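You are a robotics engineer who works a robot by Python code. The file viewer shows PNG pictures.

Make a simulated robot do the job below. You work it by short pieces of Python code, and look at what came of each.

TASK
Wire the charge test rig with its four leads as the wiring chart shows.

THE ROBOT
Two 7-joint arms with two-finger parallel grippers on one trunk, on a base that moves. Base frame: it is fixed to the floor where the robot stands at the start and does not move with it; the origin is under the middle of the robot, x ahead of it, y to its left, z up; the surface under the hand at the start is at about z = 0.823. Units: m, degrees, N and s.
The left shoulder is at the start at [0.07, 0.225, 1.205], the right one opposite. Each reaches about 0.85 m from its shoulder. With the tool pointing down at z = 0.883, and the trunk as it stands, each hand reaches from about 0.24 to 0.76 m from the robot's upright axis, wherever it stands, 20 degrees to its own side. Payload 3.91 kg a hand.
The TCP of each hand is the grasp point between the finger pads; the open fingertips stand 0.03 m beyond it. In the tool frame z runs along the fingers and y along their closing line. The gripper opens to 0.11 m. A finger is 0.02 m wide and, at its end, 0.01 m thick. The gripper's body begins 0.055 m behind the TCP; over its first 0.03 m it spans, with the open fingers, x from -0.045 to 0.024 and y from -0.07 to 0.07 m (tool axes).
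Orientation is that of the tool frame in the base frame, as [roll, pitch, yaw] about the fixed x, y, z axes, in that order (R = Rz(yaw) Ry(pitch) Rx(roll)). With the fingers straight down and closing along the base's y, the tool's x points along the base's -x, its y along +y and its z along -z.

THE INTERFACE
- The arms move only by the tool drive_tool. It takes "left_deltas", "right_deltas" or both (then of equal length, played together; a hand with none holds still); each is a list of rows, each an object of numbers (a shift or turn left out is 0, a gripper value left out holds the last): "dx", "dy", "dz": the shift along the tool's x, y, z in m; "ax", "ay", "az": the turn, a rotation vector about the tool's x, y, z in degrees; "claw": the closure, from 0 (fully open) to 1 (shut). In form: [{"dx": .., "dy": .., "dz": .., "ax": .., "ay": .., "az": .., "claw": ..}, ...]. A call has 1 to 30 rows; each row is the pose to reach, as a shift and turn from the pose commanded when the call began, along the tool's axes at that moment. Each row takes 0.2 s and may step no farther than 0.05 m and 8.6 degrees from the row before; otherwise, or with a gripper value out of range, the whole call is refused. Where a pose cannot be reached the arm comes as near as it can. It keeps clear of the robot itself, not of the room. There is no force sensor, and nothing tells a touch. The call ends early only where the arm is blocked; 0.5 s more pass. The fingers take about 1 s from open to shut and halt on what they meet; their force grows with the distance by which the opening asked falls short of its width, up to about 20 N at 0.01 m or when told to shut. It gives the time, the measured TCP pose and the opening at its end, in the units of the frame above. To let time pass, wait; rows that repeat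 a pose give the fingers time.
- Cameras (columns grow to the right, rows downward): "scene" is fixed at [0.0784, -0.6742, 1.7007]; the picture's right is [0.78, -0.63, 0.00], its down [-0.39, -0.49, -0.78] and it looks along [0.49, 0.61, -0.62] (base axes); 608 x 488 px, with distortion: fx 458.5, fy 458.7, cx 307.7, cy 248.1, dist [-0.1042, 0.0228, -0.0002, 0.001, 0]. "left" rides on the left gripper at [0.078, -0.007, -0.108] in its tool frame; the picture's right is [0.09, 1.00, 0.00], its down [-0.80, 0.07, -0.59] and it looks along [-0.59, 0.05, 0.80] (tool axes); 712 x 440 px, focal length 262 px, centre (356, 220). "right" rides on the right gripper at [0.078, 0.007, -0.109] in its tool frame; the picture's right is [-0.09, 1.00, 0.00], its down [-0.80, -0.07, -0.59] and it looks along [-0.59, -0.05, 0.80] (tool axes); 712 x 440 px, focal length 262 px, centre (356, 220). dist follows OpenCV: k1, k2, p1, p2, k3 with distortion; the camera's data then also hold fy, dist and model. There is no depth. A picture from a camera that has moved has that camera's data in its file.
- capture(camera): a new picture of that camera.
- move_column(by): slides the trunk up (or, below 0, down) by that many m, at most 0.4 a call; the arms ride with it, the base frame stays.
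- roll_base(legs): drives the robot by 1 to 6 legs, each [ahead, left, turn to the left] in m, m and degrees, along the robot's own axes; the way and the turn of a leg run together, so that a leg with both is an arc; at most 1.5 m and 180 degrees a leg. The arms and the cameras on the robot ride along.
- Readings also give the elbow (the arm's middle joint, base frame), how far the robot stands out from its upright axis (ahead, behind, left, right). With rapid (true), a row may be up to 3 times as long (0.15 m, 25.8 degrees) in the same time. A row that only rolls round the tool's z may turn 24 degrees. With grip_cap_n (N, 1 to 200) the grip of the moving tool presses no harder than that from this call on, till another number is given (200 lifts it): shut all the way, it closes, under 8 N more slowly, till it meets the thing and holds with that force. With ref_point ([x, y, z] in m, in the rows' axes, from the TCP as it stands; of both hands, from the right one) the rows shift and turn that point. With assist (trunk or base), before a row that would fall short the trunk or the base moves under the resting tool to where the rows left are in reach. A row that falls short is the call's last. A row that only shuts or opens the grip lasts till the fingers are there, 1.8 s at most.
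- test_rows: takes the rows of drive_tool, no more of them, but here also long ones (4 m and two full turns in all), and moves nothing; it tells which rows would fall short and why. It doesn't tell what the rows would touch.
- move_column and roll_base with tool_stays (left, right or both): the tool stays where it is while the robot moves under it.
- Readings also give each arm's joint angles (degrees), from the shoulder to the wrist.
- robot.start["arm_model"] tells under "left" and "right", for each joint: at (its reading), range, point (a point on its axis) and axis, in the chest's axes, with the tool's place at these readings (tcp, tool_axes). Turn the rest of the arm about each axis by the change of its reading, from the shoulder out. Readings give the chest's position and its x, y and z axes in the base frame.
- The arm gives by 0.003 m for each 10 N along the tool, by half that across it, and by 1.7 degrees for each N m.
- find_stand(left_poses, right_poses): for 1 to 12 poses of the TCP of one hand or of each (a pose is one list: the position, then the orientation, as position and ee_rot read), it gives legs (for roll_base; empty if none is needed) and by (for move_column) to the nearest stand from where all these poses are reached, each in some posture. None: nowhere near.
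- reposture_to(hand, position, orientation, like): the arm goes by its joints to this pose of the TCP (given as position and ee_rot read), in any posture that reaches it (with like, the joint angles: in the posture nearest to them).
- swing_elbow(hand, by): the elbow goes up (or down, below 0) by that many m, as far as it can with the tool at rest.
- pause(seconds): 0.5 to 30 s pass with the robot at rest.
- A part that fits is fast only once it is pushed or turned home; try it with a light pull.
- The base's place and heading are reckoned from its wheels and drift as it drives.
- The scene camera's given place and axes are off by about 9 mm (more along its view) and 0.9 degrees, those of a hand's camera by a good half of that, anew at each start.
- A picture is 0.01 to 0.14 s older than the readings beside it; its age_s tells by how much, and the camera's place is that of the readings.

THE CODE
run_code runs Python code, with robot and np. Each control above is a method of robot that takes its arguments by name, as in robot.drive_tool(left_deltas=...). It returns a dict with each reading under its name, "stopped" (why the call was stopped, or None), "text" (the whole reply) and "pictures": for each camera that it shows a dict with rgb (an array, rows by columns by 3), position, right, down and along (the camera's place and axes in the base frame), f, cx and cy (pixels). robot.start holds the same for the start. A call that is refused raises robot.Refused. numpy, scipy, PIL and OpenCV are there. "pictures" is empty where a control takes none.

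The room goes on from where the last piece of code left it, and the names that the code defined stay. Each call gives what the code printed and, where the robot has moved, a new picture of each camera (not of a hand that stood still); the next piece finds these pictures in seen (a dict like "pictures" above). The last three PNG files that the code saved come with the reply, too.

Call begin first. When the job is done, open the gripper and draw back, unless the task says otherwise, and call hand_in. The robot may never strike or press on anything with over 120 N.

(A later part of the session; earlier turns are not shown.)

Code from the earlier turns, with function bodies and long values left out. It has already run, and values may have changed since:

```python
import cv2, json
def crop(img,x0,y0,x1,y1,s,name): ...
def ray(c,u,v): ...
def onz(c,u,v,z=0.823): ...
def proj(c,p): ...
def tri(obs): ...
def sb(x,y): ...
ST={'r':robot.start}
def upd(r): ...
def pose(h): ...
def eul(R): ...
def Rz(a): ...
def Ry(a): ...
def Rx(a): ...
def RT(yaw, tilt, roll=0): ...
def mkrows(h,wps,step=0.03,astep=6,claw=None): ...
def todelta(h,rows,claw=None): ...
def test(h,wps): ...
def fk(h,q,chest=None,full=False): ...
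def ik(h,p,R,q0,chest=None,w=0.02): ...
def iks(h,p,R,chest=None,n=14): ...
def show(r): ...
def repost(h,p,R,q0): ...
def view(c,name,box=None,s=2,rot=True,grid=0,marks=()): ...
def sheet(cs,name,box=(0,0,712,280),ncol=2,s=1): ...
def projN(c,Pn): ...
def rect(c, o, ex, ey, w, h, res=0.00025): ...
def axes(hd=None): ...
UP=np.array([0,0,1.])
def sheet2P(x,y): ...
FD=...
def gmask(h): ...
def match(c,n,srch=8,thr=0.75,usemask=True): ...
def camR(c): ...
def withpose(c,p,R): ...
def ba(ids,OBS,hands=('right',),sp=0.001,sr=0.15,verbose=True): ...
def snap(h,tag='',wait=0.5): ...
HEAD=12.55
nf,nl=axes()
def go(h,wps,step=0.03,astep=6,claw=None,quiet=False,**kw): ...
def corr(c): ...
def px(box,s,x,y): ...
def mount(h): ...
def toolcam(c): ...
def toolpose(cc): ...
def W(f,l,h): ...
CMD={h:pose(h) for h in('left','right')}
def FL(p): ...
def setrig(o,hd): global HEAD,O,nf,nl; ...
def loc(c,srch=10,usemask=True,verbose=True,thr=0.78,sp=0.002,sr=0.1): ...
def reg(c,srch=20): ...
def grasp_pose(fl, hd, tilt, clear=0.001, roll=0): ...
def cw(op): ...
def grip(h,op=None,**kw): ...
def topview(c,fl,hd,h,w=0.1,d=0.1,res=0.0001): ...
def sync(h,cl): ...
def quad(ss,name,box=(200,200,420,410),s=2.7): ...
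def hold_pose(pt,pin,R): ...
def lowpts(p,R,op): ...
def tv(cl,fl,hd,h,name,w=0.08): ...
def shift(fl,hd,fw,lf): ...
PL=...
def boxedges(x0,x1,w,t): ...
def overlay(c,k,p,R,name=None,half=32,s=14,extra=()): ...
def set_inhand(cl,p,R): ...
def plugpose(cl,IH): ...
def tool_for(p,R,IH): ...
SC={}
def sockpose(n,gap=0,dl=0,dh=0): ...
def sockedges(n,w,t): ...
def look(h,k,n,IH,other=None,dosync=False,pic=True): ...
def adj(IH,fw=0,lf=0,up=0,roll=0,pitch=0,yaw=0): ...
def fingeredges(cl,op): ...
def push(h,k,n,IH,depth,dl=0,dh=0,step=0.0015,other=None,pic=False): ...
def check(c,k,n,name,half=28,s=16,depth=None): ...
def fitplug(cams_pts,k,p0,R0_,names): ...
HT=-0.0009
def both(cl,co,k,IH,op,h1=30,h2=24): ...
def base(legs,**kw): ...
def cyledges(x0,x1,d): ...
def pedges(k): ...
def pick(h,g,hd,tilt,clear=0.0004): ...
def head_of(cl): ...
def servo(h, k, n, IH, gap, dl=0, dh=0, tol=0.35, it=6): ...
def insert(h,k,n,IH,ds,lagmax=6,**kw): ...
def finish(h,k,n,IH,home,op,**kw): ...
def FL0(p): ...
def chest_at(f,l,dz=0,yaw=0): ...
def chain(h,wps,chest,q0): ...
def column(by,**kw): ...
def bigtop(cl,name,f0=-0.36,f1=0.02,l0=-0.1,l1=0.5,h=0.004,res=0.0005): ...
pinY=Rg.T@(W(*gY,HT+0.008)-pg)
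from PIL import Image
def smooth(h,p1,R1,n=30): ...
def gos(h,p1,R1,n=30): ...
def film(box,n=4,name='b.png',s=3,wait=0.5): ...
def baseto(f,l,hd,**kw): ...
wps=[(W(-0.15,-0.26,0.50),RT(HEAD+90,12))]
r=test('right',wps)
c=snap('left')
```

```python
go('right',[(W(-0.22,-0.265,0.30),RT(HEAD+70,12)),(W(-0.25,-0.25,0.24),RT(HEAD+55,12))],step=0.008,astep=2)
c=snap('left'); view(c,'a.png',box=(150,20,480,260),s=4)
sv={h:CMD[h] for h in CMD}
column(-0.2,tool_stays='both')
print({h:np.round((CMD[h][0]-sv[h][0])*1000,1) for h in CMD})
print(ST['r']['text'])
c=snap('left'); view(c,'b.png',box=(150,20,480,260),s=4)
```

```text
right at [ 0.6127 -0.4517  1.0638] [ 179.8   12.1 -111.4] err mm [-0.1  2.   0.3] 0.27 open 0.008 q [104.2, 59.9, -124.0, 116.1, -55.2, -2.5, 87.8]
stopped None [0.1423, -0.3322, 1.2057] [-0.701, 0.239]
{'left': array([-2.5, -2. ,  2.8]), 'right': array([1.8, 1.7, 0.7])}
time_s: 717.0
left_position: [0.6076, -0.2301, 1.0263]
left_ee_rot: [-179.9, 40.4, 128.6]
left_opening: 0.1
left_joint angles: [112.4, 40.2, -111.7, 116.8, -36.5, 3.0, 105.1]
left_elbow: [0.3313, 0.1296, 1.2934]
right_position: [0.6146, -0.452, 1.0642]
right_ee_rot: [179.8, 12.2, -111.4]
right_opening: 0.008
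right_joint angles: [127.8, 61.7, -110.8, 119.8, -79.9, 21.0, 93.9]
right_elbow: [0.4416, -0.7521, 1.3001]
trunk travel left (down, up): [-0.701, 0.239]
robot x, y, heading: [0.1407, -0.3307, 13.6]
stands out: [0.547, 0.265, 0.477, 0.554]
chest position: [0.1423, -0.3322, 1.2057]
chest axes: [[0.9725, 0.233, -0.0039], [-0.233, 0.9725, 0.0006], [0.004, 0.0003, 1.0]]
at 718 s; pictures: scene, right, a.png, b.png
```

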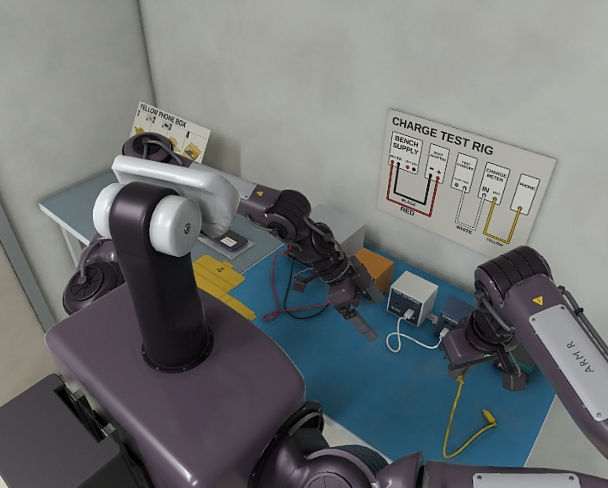

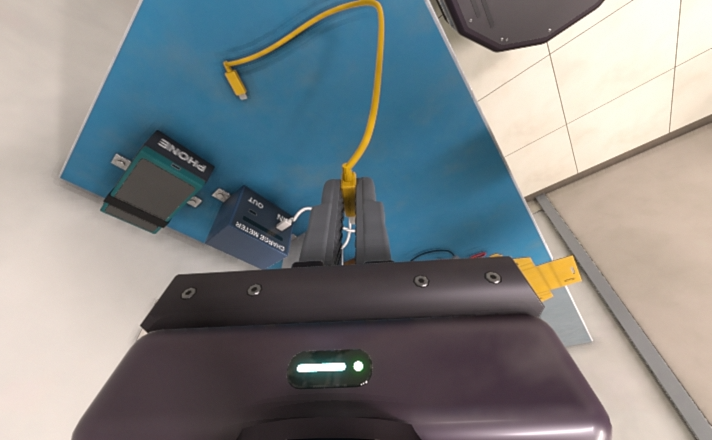

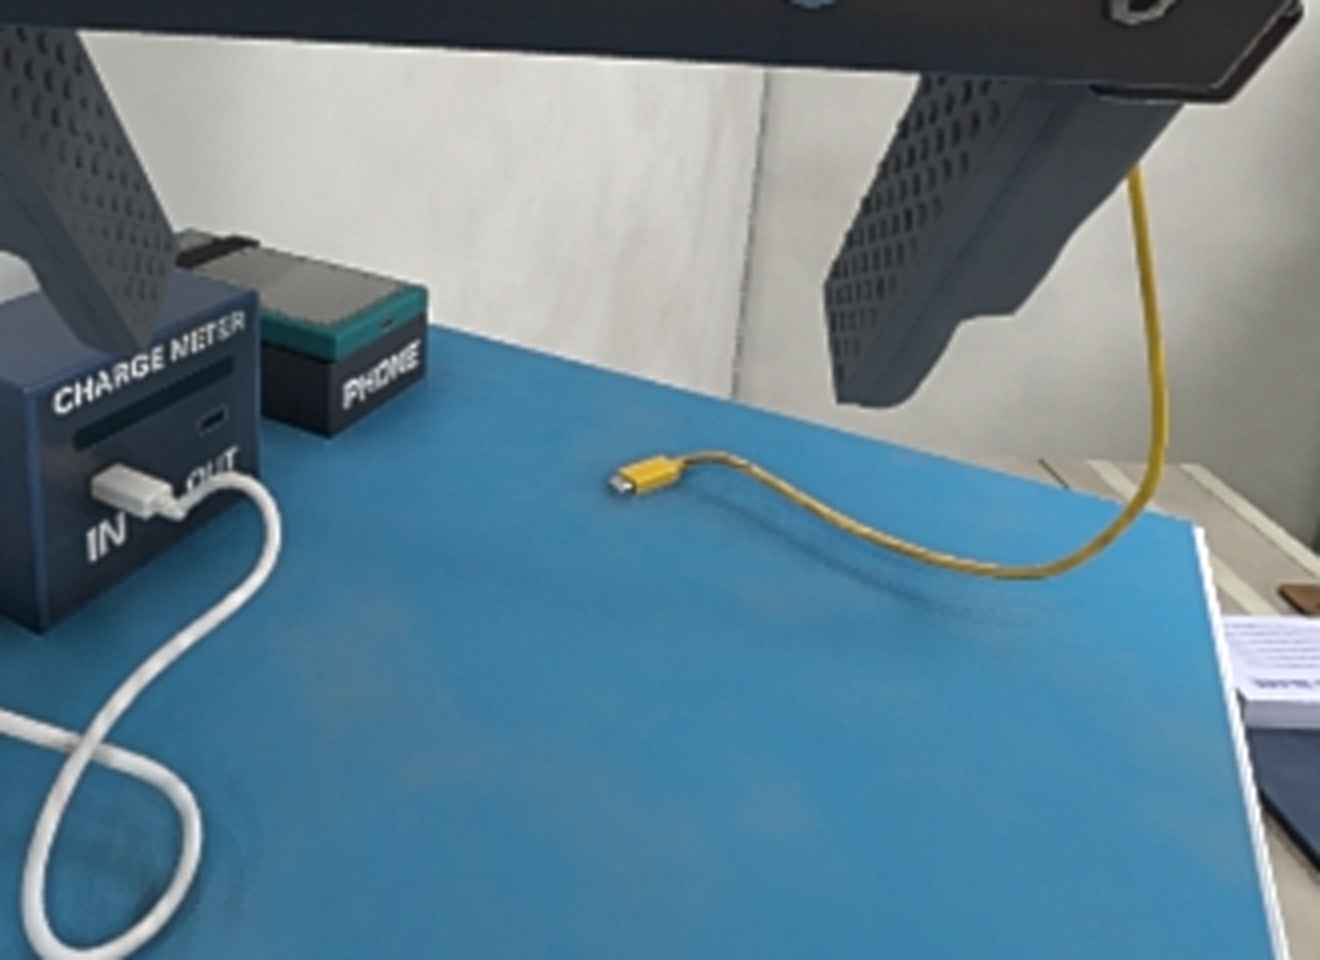

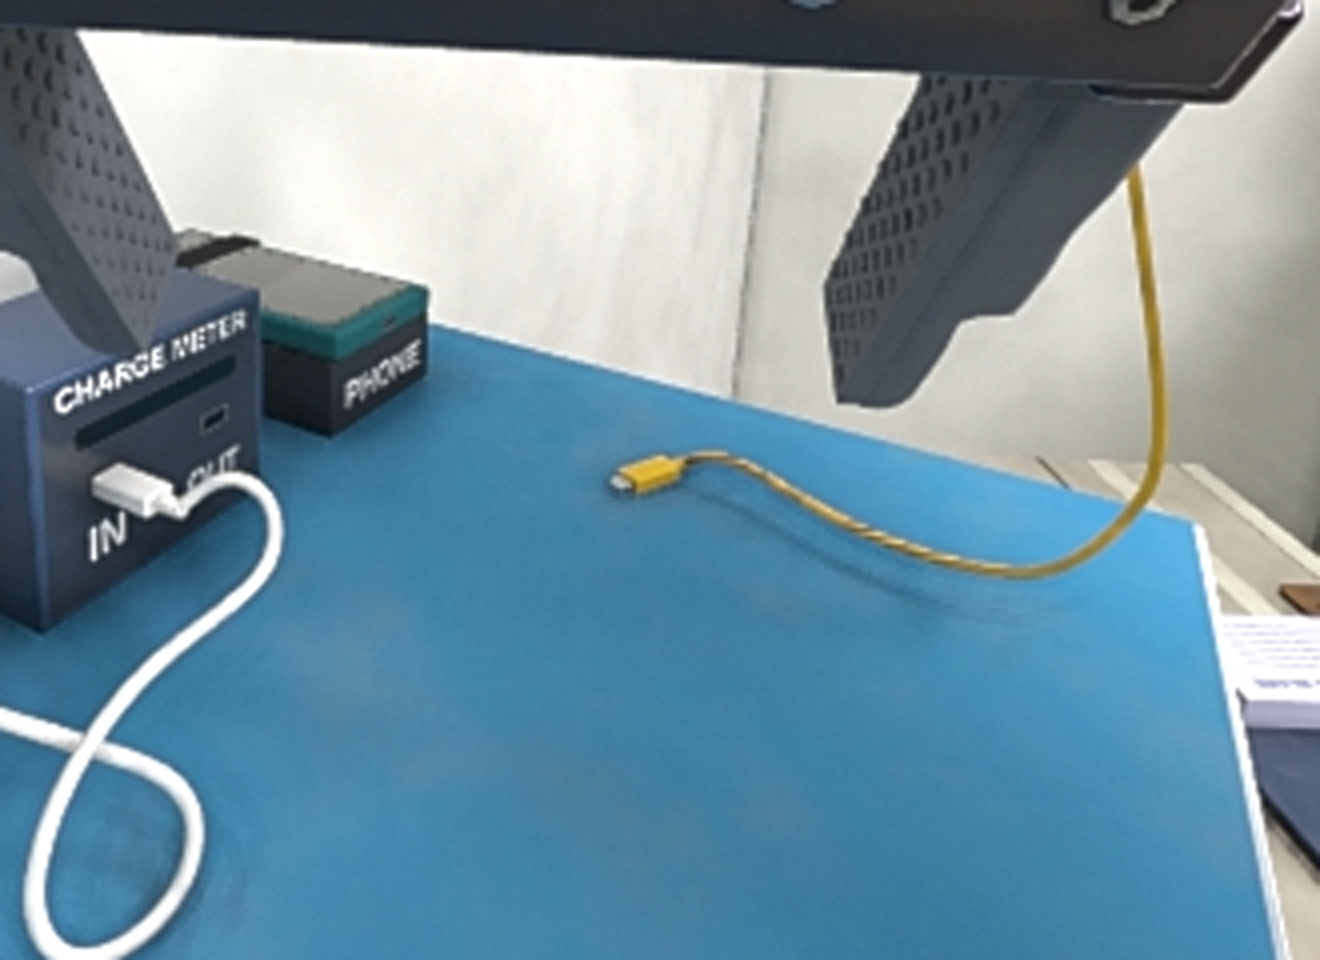

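```python
go('left',[(W(-0.19,0.01,0.17),RT(HEAD-70,40))],step=0.02,quiet=True)
c=snap('right'); cl=loc(c); sync('right',cl)
R1=RT(HEAD+20,10,45)
wps=[(W(-0.21,-0.23,0.16),RT(HEAD+35,10,15)),hold_pose(W(-0.18,-0.20,0.07),pinY,R1),hold_pose(W(-0.175,-0.20,0.03),pinY,R1)]
r=test('right',wps+[hold_pose(W(-0.175,-0.20,0.018),pinY,R1)])
if 'every row' in r['text']:
    go('right',wps,step=0.008,astep=3)
    c=snap('left'); view(c,'a.png',box=(150,20,480,260),s=4)
    c=snap('right',wait=0); view(c,'b.png')
```

```text
loc: only 2 features
sync: cam-tool minus cmd (f,l,h) [-0.64  0.1  -0.82] rot [-0.06  0.1  -0.05] | minus reading [-0.  -0.8 -0.4]
every row is in reach
right at [ 0.6809 -0.4052  0.8734] [ 135.1    7.4 -153.8] err mm [0.7 1.1 1. ] 0.69 open 0.008 q [88.2, 55.1, -112.1, 85.3, -42.5, 40.7, 113.9]
at 726 s; pictures: scene, right, left, a.png, b.png
```

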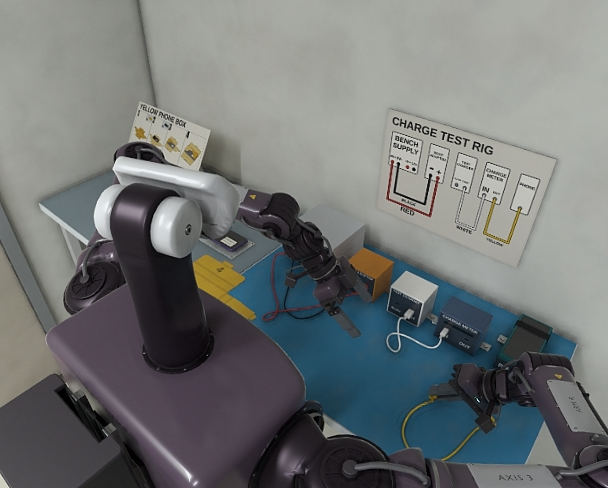

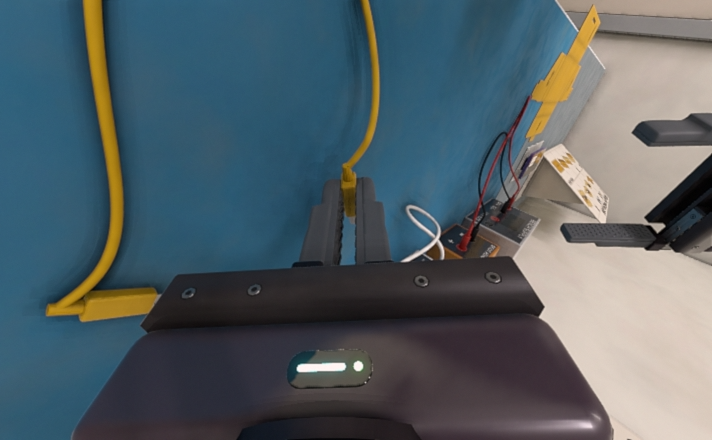

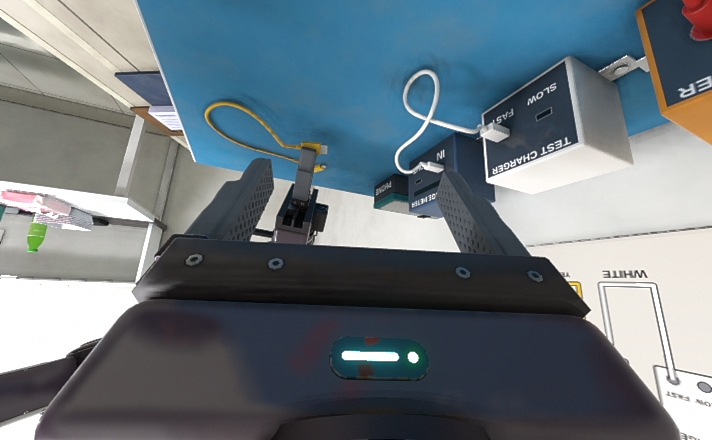

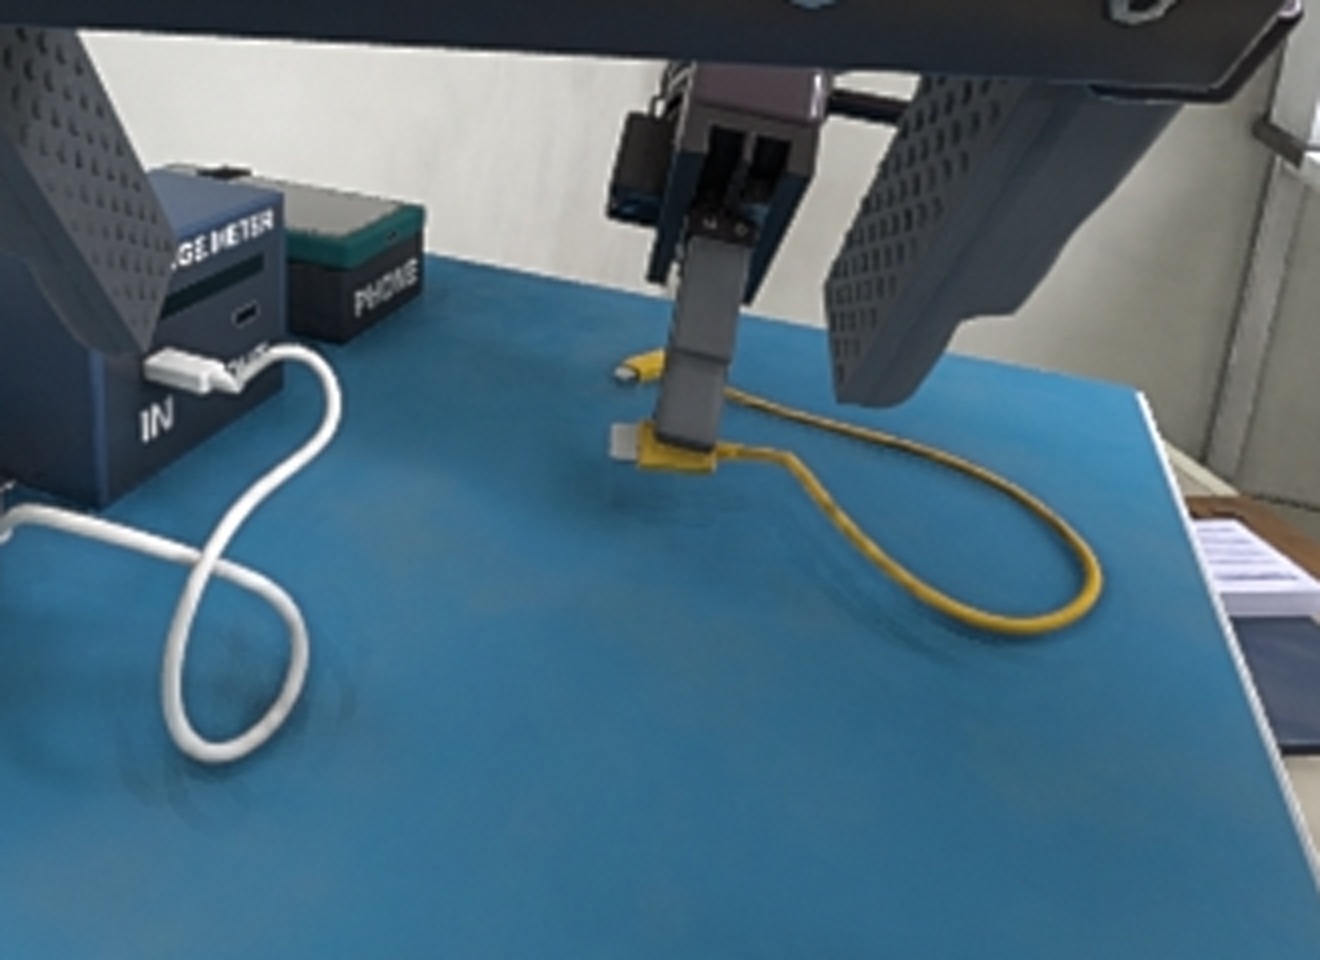

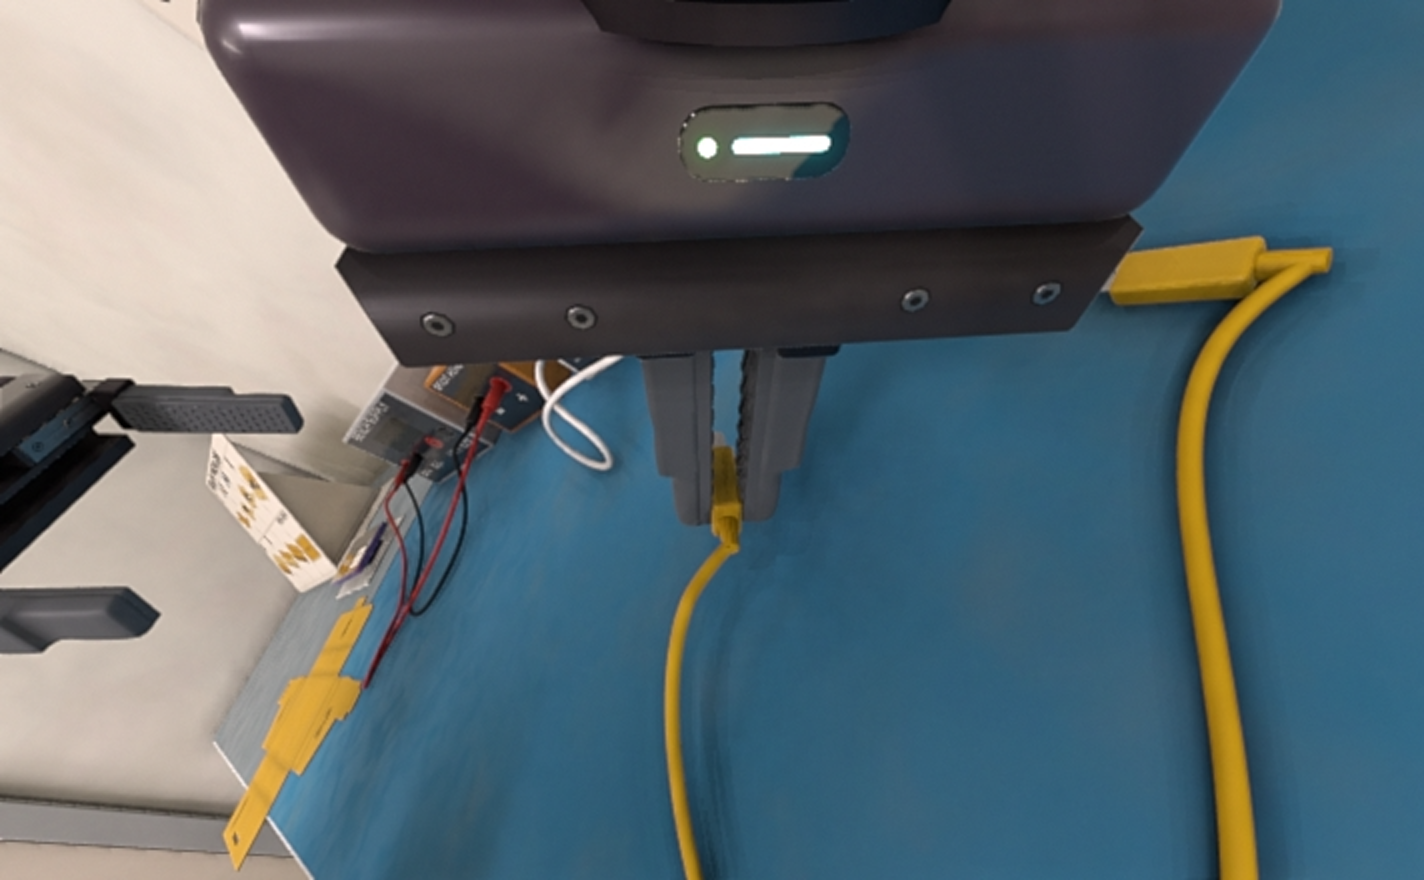

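```python
p,R=hold_pose(W(-0.175,-0.20,0.016),pinY,R1); print(lowpts(p,R,0.018))
go('right',[(p,R)],step=0.004)
c=snap('left'); view(c,'a.png',box=(230,90,380,200),s=8)
grip('right',0.018)
c=snap('left'); view(c,'b.png',box=(230,90,380,200),s=8)
```

```text
(np.float64(-0.0006170093578837799), np.float64(0.02079247597323819))
right at [ 0.6809 -0.4069  0.8596] [ 135.1    7.4 -153.8] err mm [ 0.7 -0.6  1.2] 0.69 open 0.008 q [86.3, 54.1, -112.2, 83.7, -41.4, 40.6, 113.2]
right opening 0.018 None
at 731 s; pictures: scene, right, a.png, b.png
```

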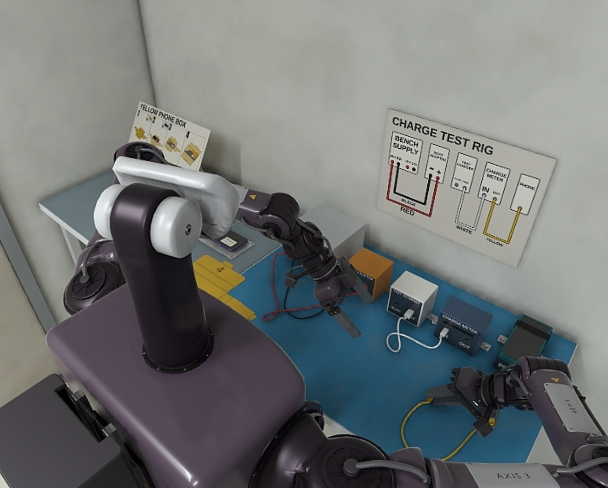

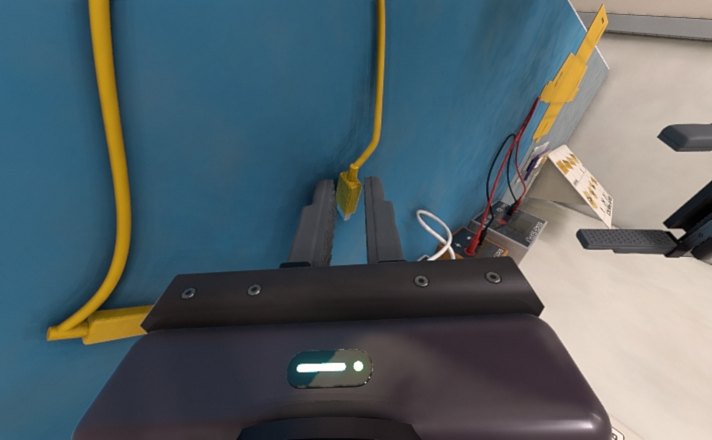

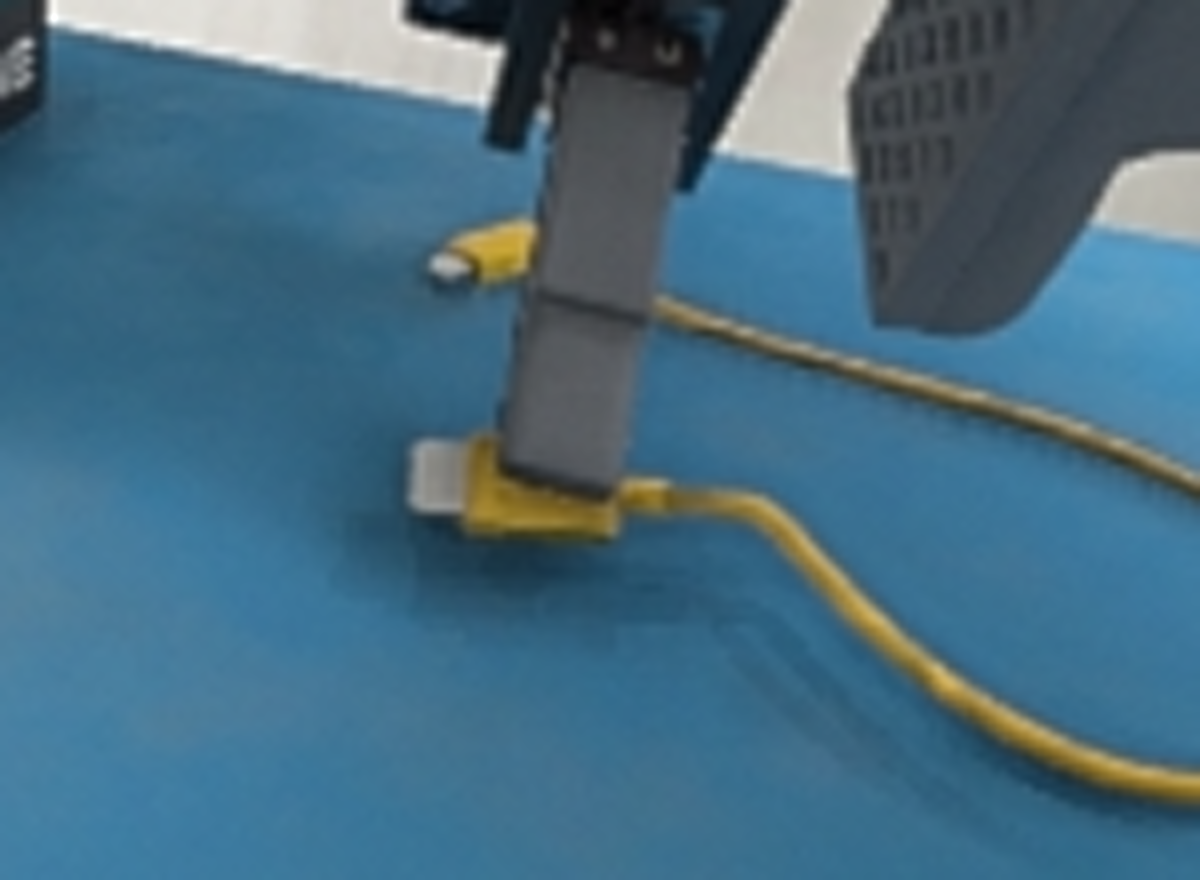

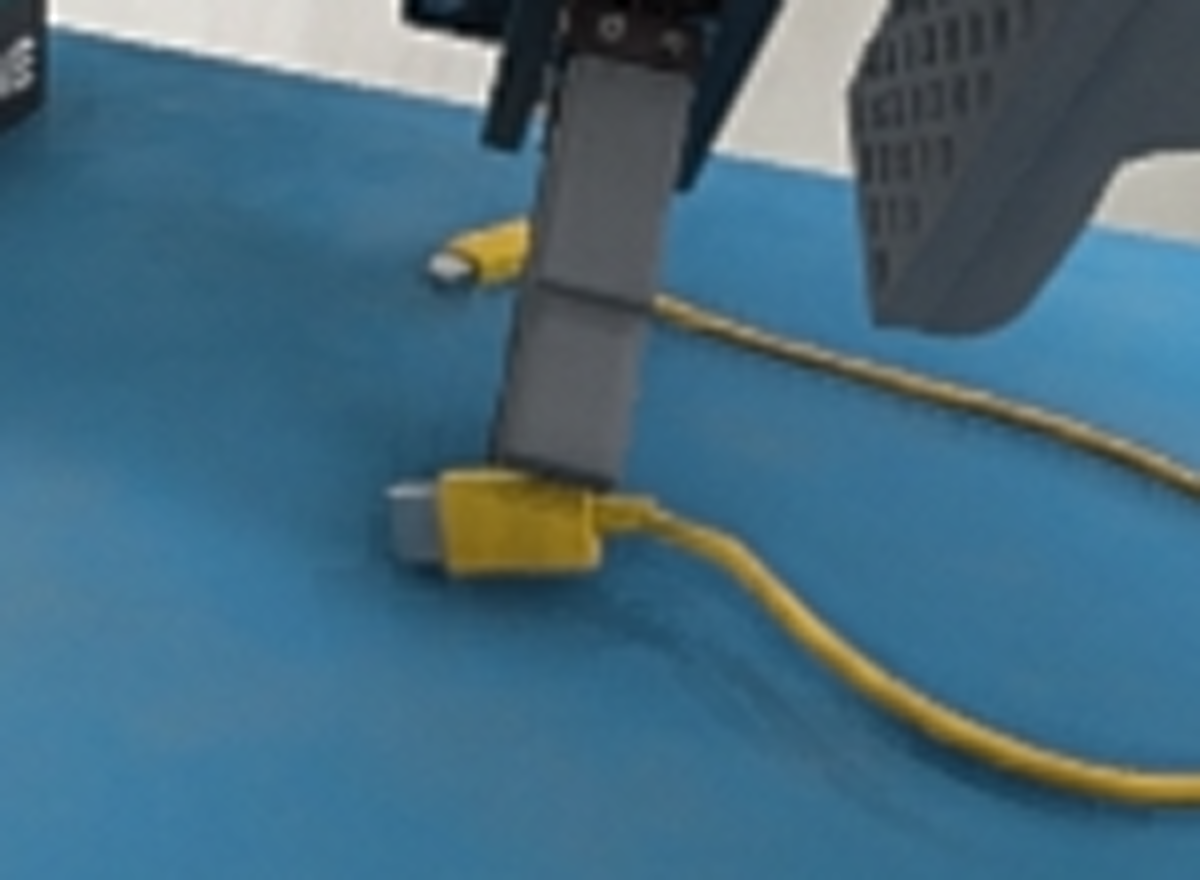

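```python
p,R=CMD['right']
go('right',[(p-R[:,2]*0.02,R),(p-R[:,2]*0.02+UP*0.05,R)],step=0.005)
c=snap('left'); view(c,'a.png',box=(200,70,380,200),s=7)
go('right',[(W(-0.17,-0.22,0.12),RT(HEAD+10,25))],step=0.015,astep=5)
c=snap('right'); cl=loc(c); view(c,'b.png'); bigtop(cl,'c.png',l0=-0.42,l1=-0.05,res=0.0004)
```

```text
right at [ 0.6855 -0.4201  0.9237] [ 135.     7.3 -153.7] err mm [ 0.5 -0.3  1.3] 0.52 open 0.018 q [92.6, 58.1, -109.8, 87.1, -49.3, 42.7, 112.8]
right at [ 0.686  -0.4052  0.9436] [-179.6   25.3 -156.5] err mm [2.4 0.7 0.1] 0.5 open 0.018 q [103.6, 54.1, -110.8, 115.4, -61.4, -16.7, 138.3]
loc: n 8 / 8 shift(f,l,h) [-0.4   1.49  0.48] rot [-0.01 -0.   -0.08] med res 0.08
at 738 s; pictures: scene, right, a.png, b.png, c.png
```

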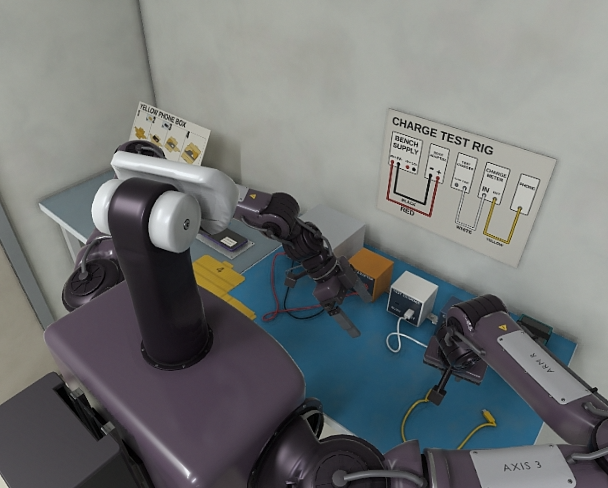

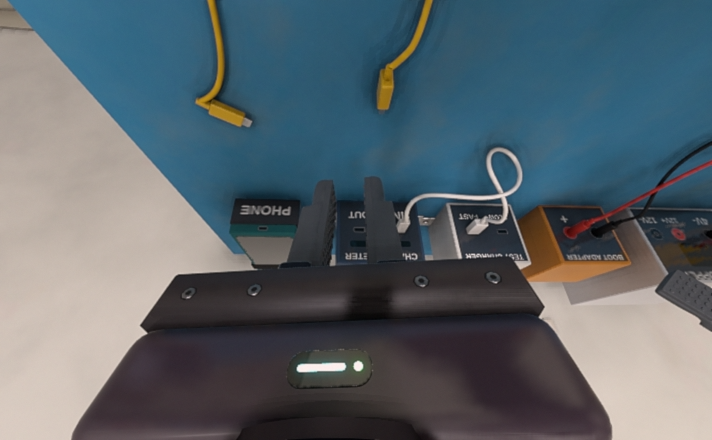

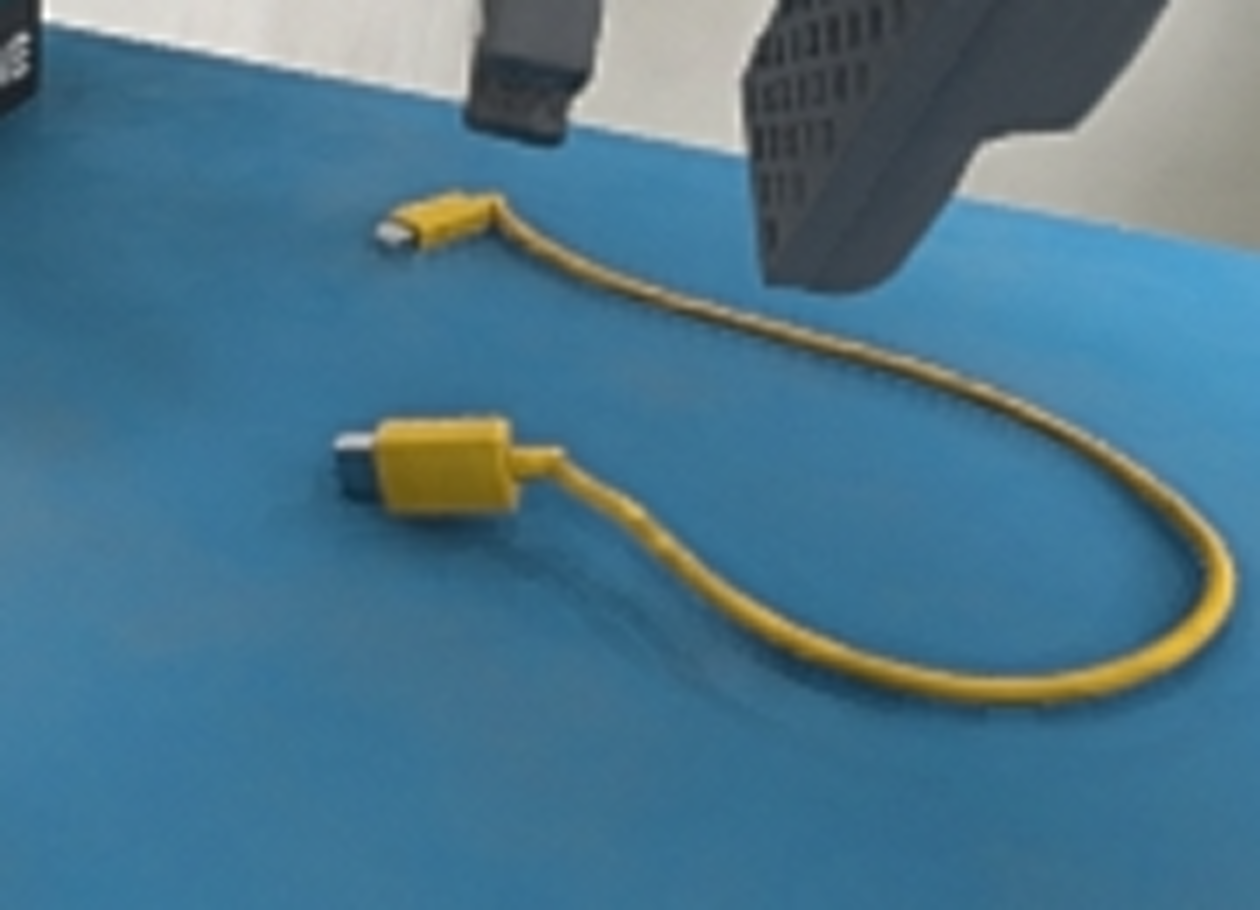

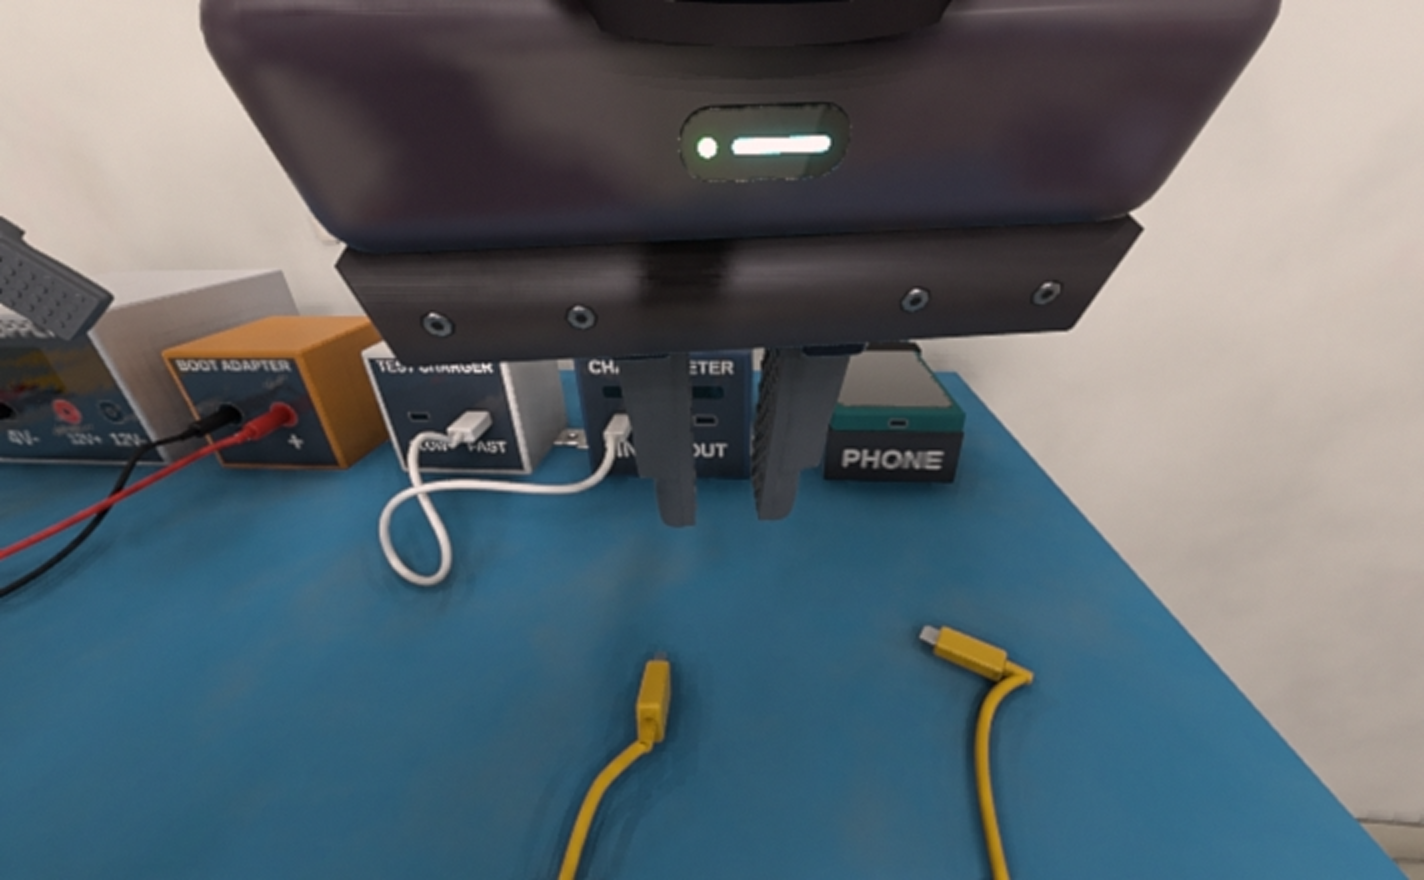

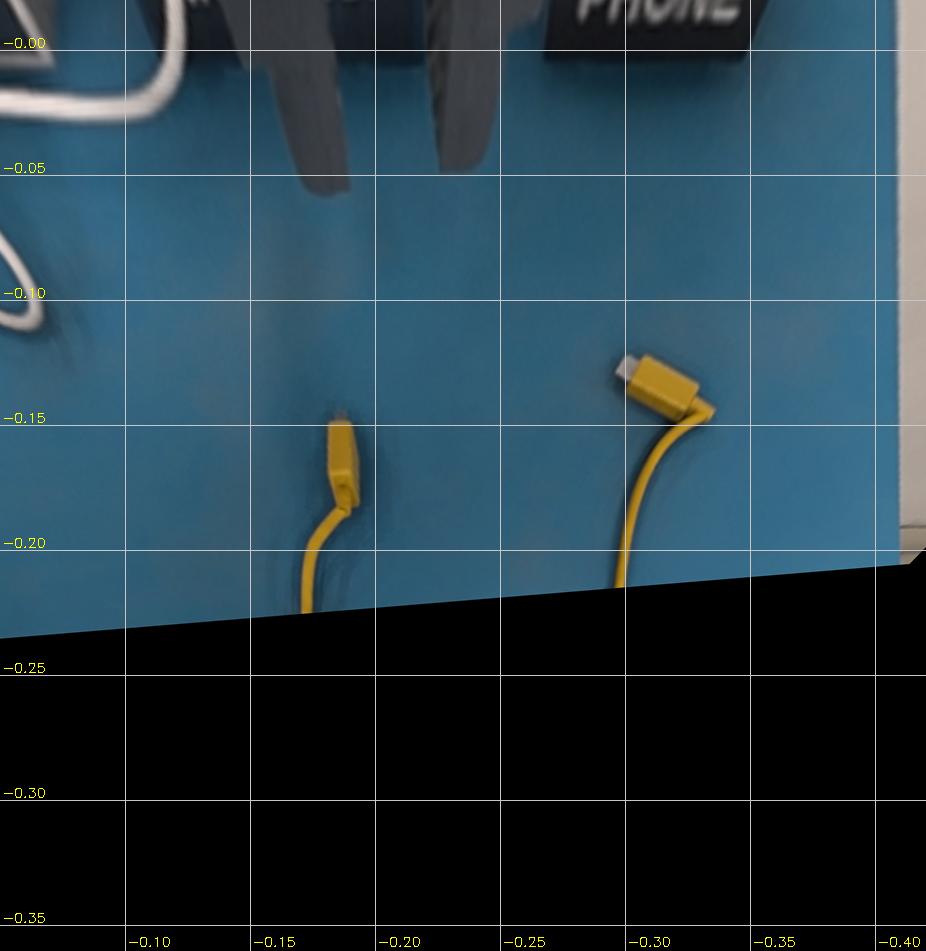

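```python
print(list(FD), PL)
grip('right',0.04)
cs=[]
for (f,l,h,hd,t) in[(-0.055,-0.31,0.075,0,35),(-0.04,-0.31,0.09,0,15)]:
    go('right',[(W(f,l,h),RT(HEAD+hd,t))],step=0.012)
    c=snap('right'); cl=loc(c); cs.append(cl); sync('right',cl)
view(cs[0],'a.png')
def panel(cl,n,w=0.04,hh=0.024,res=0.00005):
    im=rect(cl,W(*SC[n]),-nl,-UP,w,hh,res)[0].copy(); H,Wd=im.shape[:2]
    for k in range(-10,11):
        x=int(round((Wd-1)/2+k*0.002/res)); cv2.line(im,(x,0),(x,25 if k else 150),(0,255,0),1); cv2.line(im,(x,H-1),(x,H-25 if k else H-150),(0,255,0),1)
        y=int(round((H-1)/2+k*0.002/res)); cv2.line(im,(0,y),(25 if k else 250,y),(0,255,0),1); cv2.line(im,(Wd-1,y),(Wd-25 if k else Wd-250,y),(0,255,0),1)
    return im
Image.fromarray(np.vstack([panel(c,'PH') for c in cs])).save('b.png')
```

```text
['4V+', '4V-', '12V+', '12V-', 'ad-', 'ad+', 'SLOW', 'FAST', 'IN', 'OUT', 'PH', 'l4V+', 'l4V-', 'l12+', 'l12-', 'lmin', 'lplus', 'lSLOW', 'lFAST', 'lIN', 'lOUT', 'lBOOT', 'lADAP', 'lTEST', 'lCHG', 'lCHARGE', 'lMETER', 'lPHONE'] {'A': {'tl': 0.0095, 'tw': 0.012, 'tt': 0.0045, 'bl': 0.025, 'bw': 0.016, 'bt': 0.0085}, 'C': {'tl': 0.007, 'tw': 0.0083, 'tt': 0.0026, 'bl': 0.025, 'bw': 0.0123, 'bt': 0.0065}, 'B': {'tl': 0.016, 'tw': 0.004, 'tt': 0.004, 'bl': 0.026, 'bw': 0.011, 'bt': 0.011}}
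right opening 0.04 None
right at [ 0.8168 -0.467   0.8999] [-180.    35.3 -166.8] err mm [ 0.3 -0.4  1.4] 0.42 open 0.04 q [94.9, 54.1, -113.5, 92.8, -41.5, -19.6, 123.9]
loc: n 6 / 6 shift(f,l,h) [-1.66  3.21 -0.36] rot [ 0.04  0.04 -0.14] med res 0.12
sync: cam-tool minus cmd (f,l,h) [-1.43  0.09  1.88] rot [ 0.1  -0.36 -0.34] | minus reading [-1.9  0.1  0.3]
right at [ 0.8339 -0.4619  0.9134] [-179.8   15.  -166.5] err mm [ 2.9  1.2 -0.1] 0.2 open 0.04 q [96.8, 38.4, -111.5, 68.9, -62.7, 2.9, 122.5]
loc: n 6 / 6 shift(f,l,h) [-1.15  1.67 -0.03] rot [ 0.14  0.07 -0.09] med res 0.1
sync: cam-tool minus cmd (f,l,h) [0.73 0.75 0.26] rot [-0.09 -0.14 -0.18] | minus reading [-2.1  0.2  0.4]
at 744 s; pictures: scene, right, a.png, b.png
```

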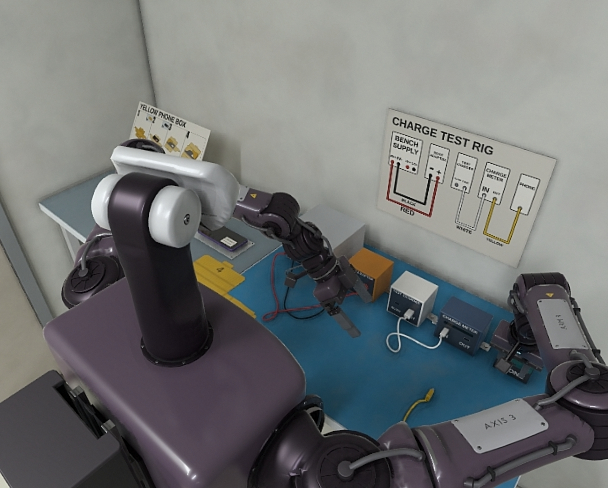

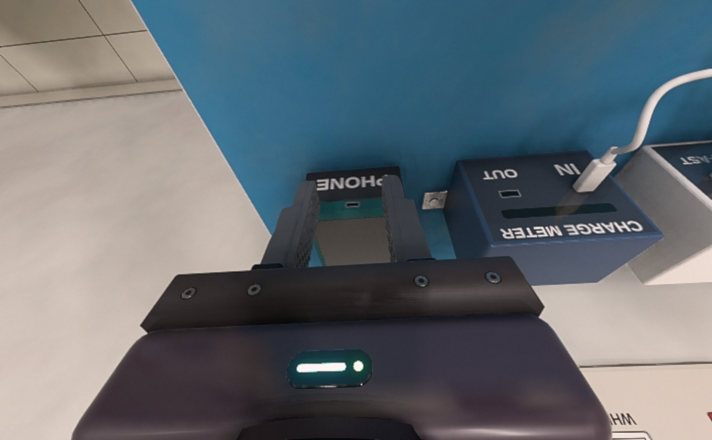

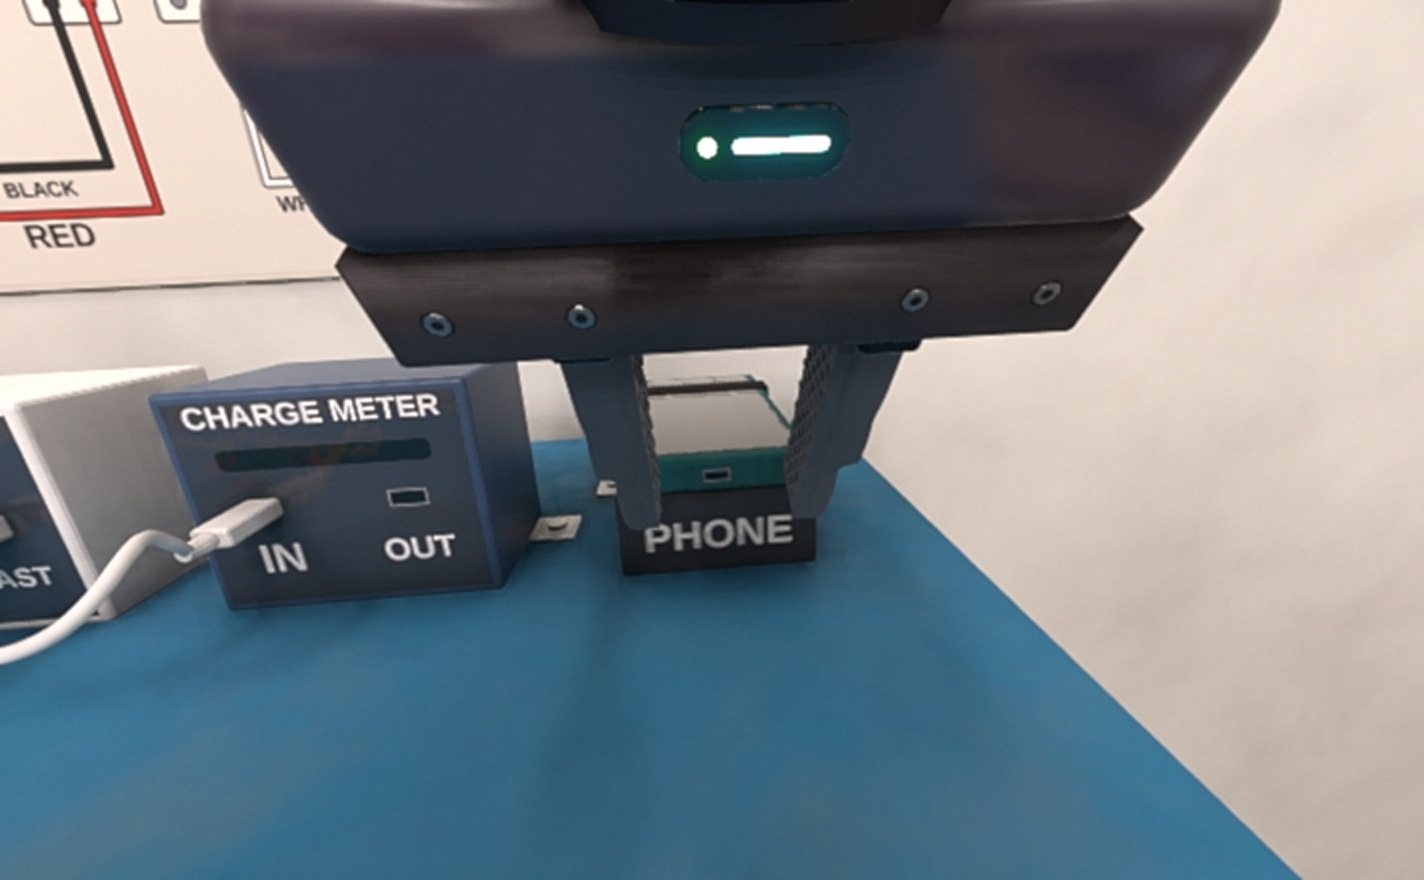

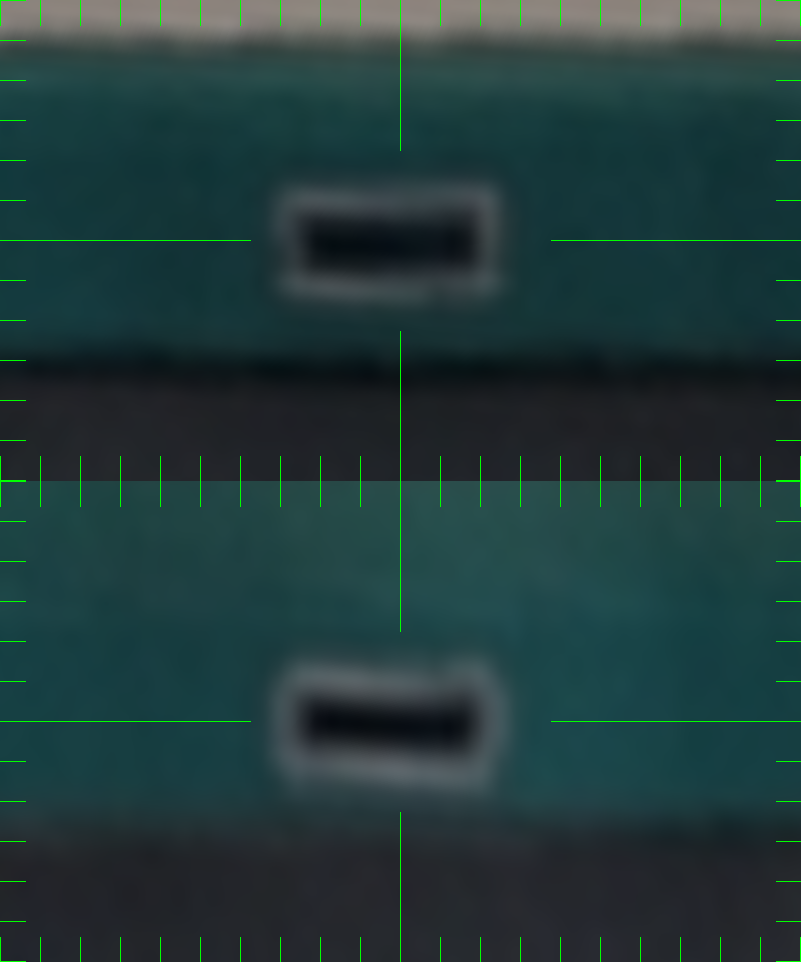

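```python
SC['PH']=np.array(SC['PH'])+np.array([0,0.00055,-0.00005])
Image.fromarray(np.vstack([np.hstack([panel(c,'PH',w=0.03),panel(c,'OUT',w=0.03)]) for c in cs])).save('a.png')
gC=np.array([-0.1365,-0.319]); hdC=60
pg,Rg=grasp_pose(gC,hdC,15,clear=0.03)
go('right',[(W(-0.09,-0.315,0.10),RT(HEAD+25,15)),(pg,Rg)],step=0.012)
c=snap('right'); cl=loc(c); 
if cl['nob']>=3: sync('right',cl)
view(c,'b.png'); tv(cl,gC,hdC,HT+0.0033,'c.png'); clC=cl
```

```text
right at [ 0.7396 -0.501   0.8846] [ 179.6   15.  -106.1] err mm [ 2.5  0.8 -0.5] 0.64 open 0.04 q [103.5, 54.6, -123.2, 87.9, -54.3, 15.4, 65.0]
loc: only 0 features
at 748 s; pictures: scene, right, a.png, b.png, c.png
```

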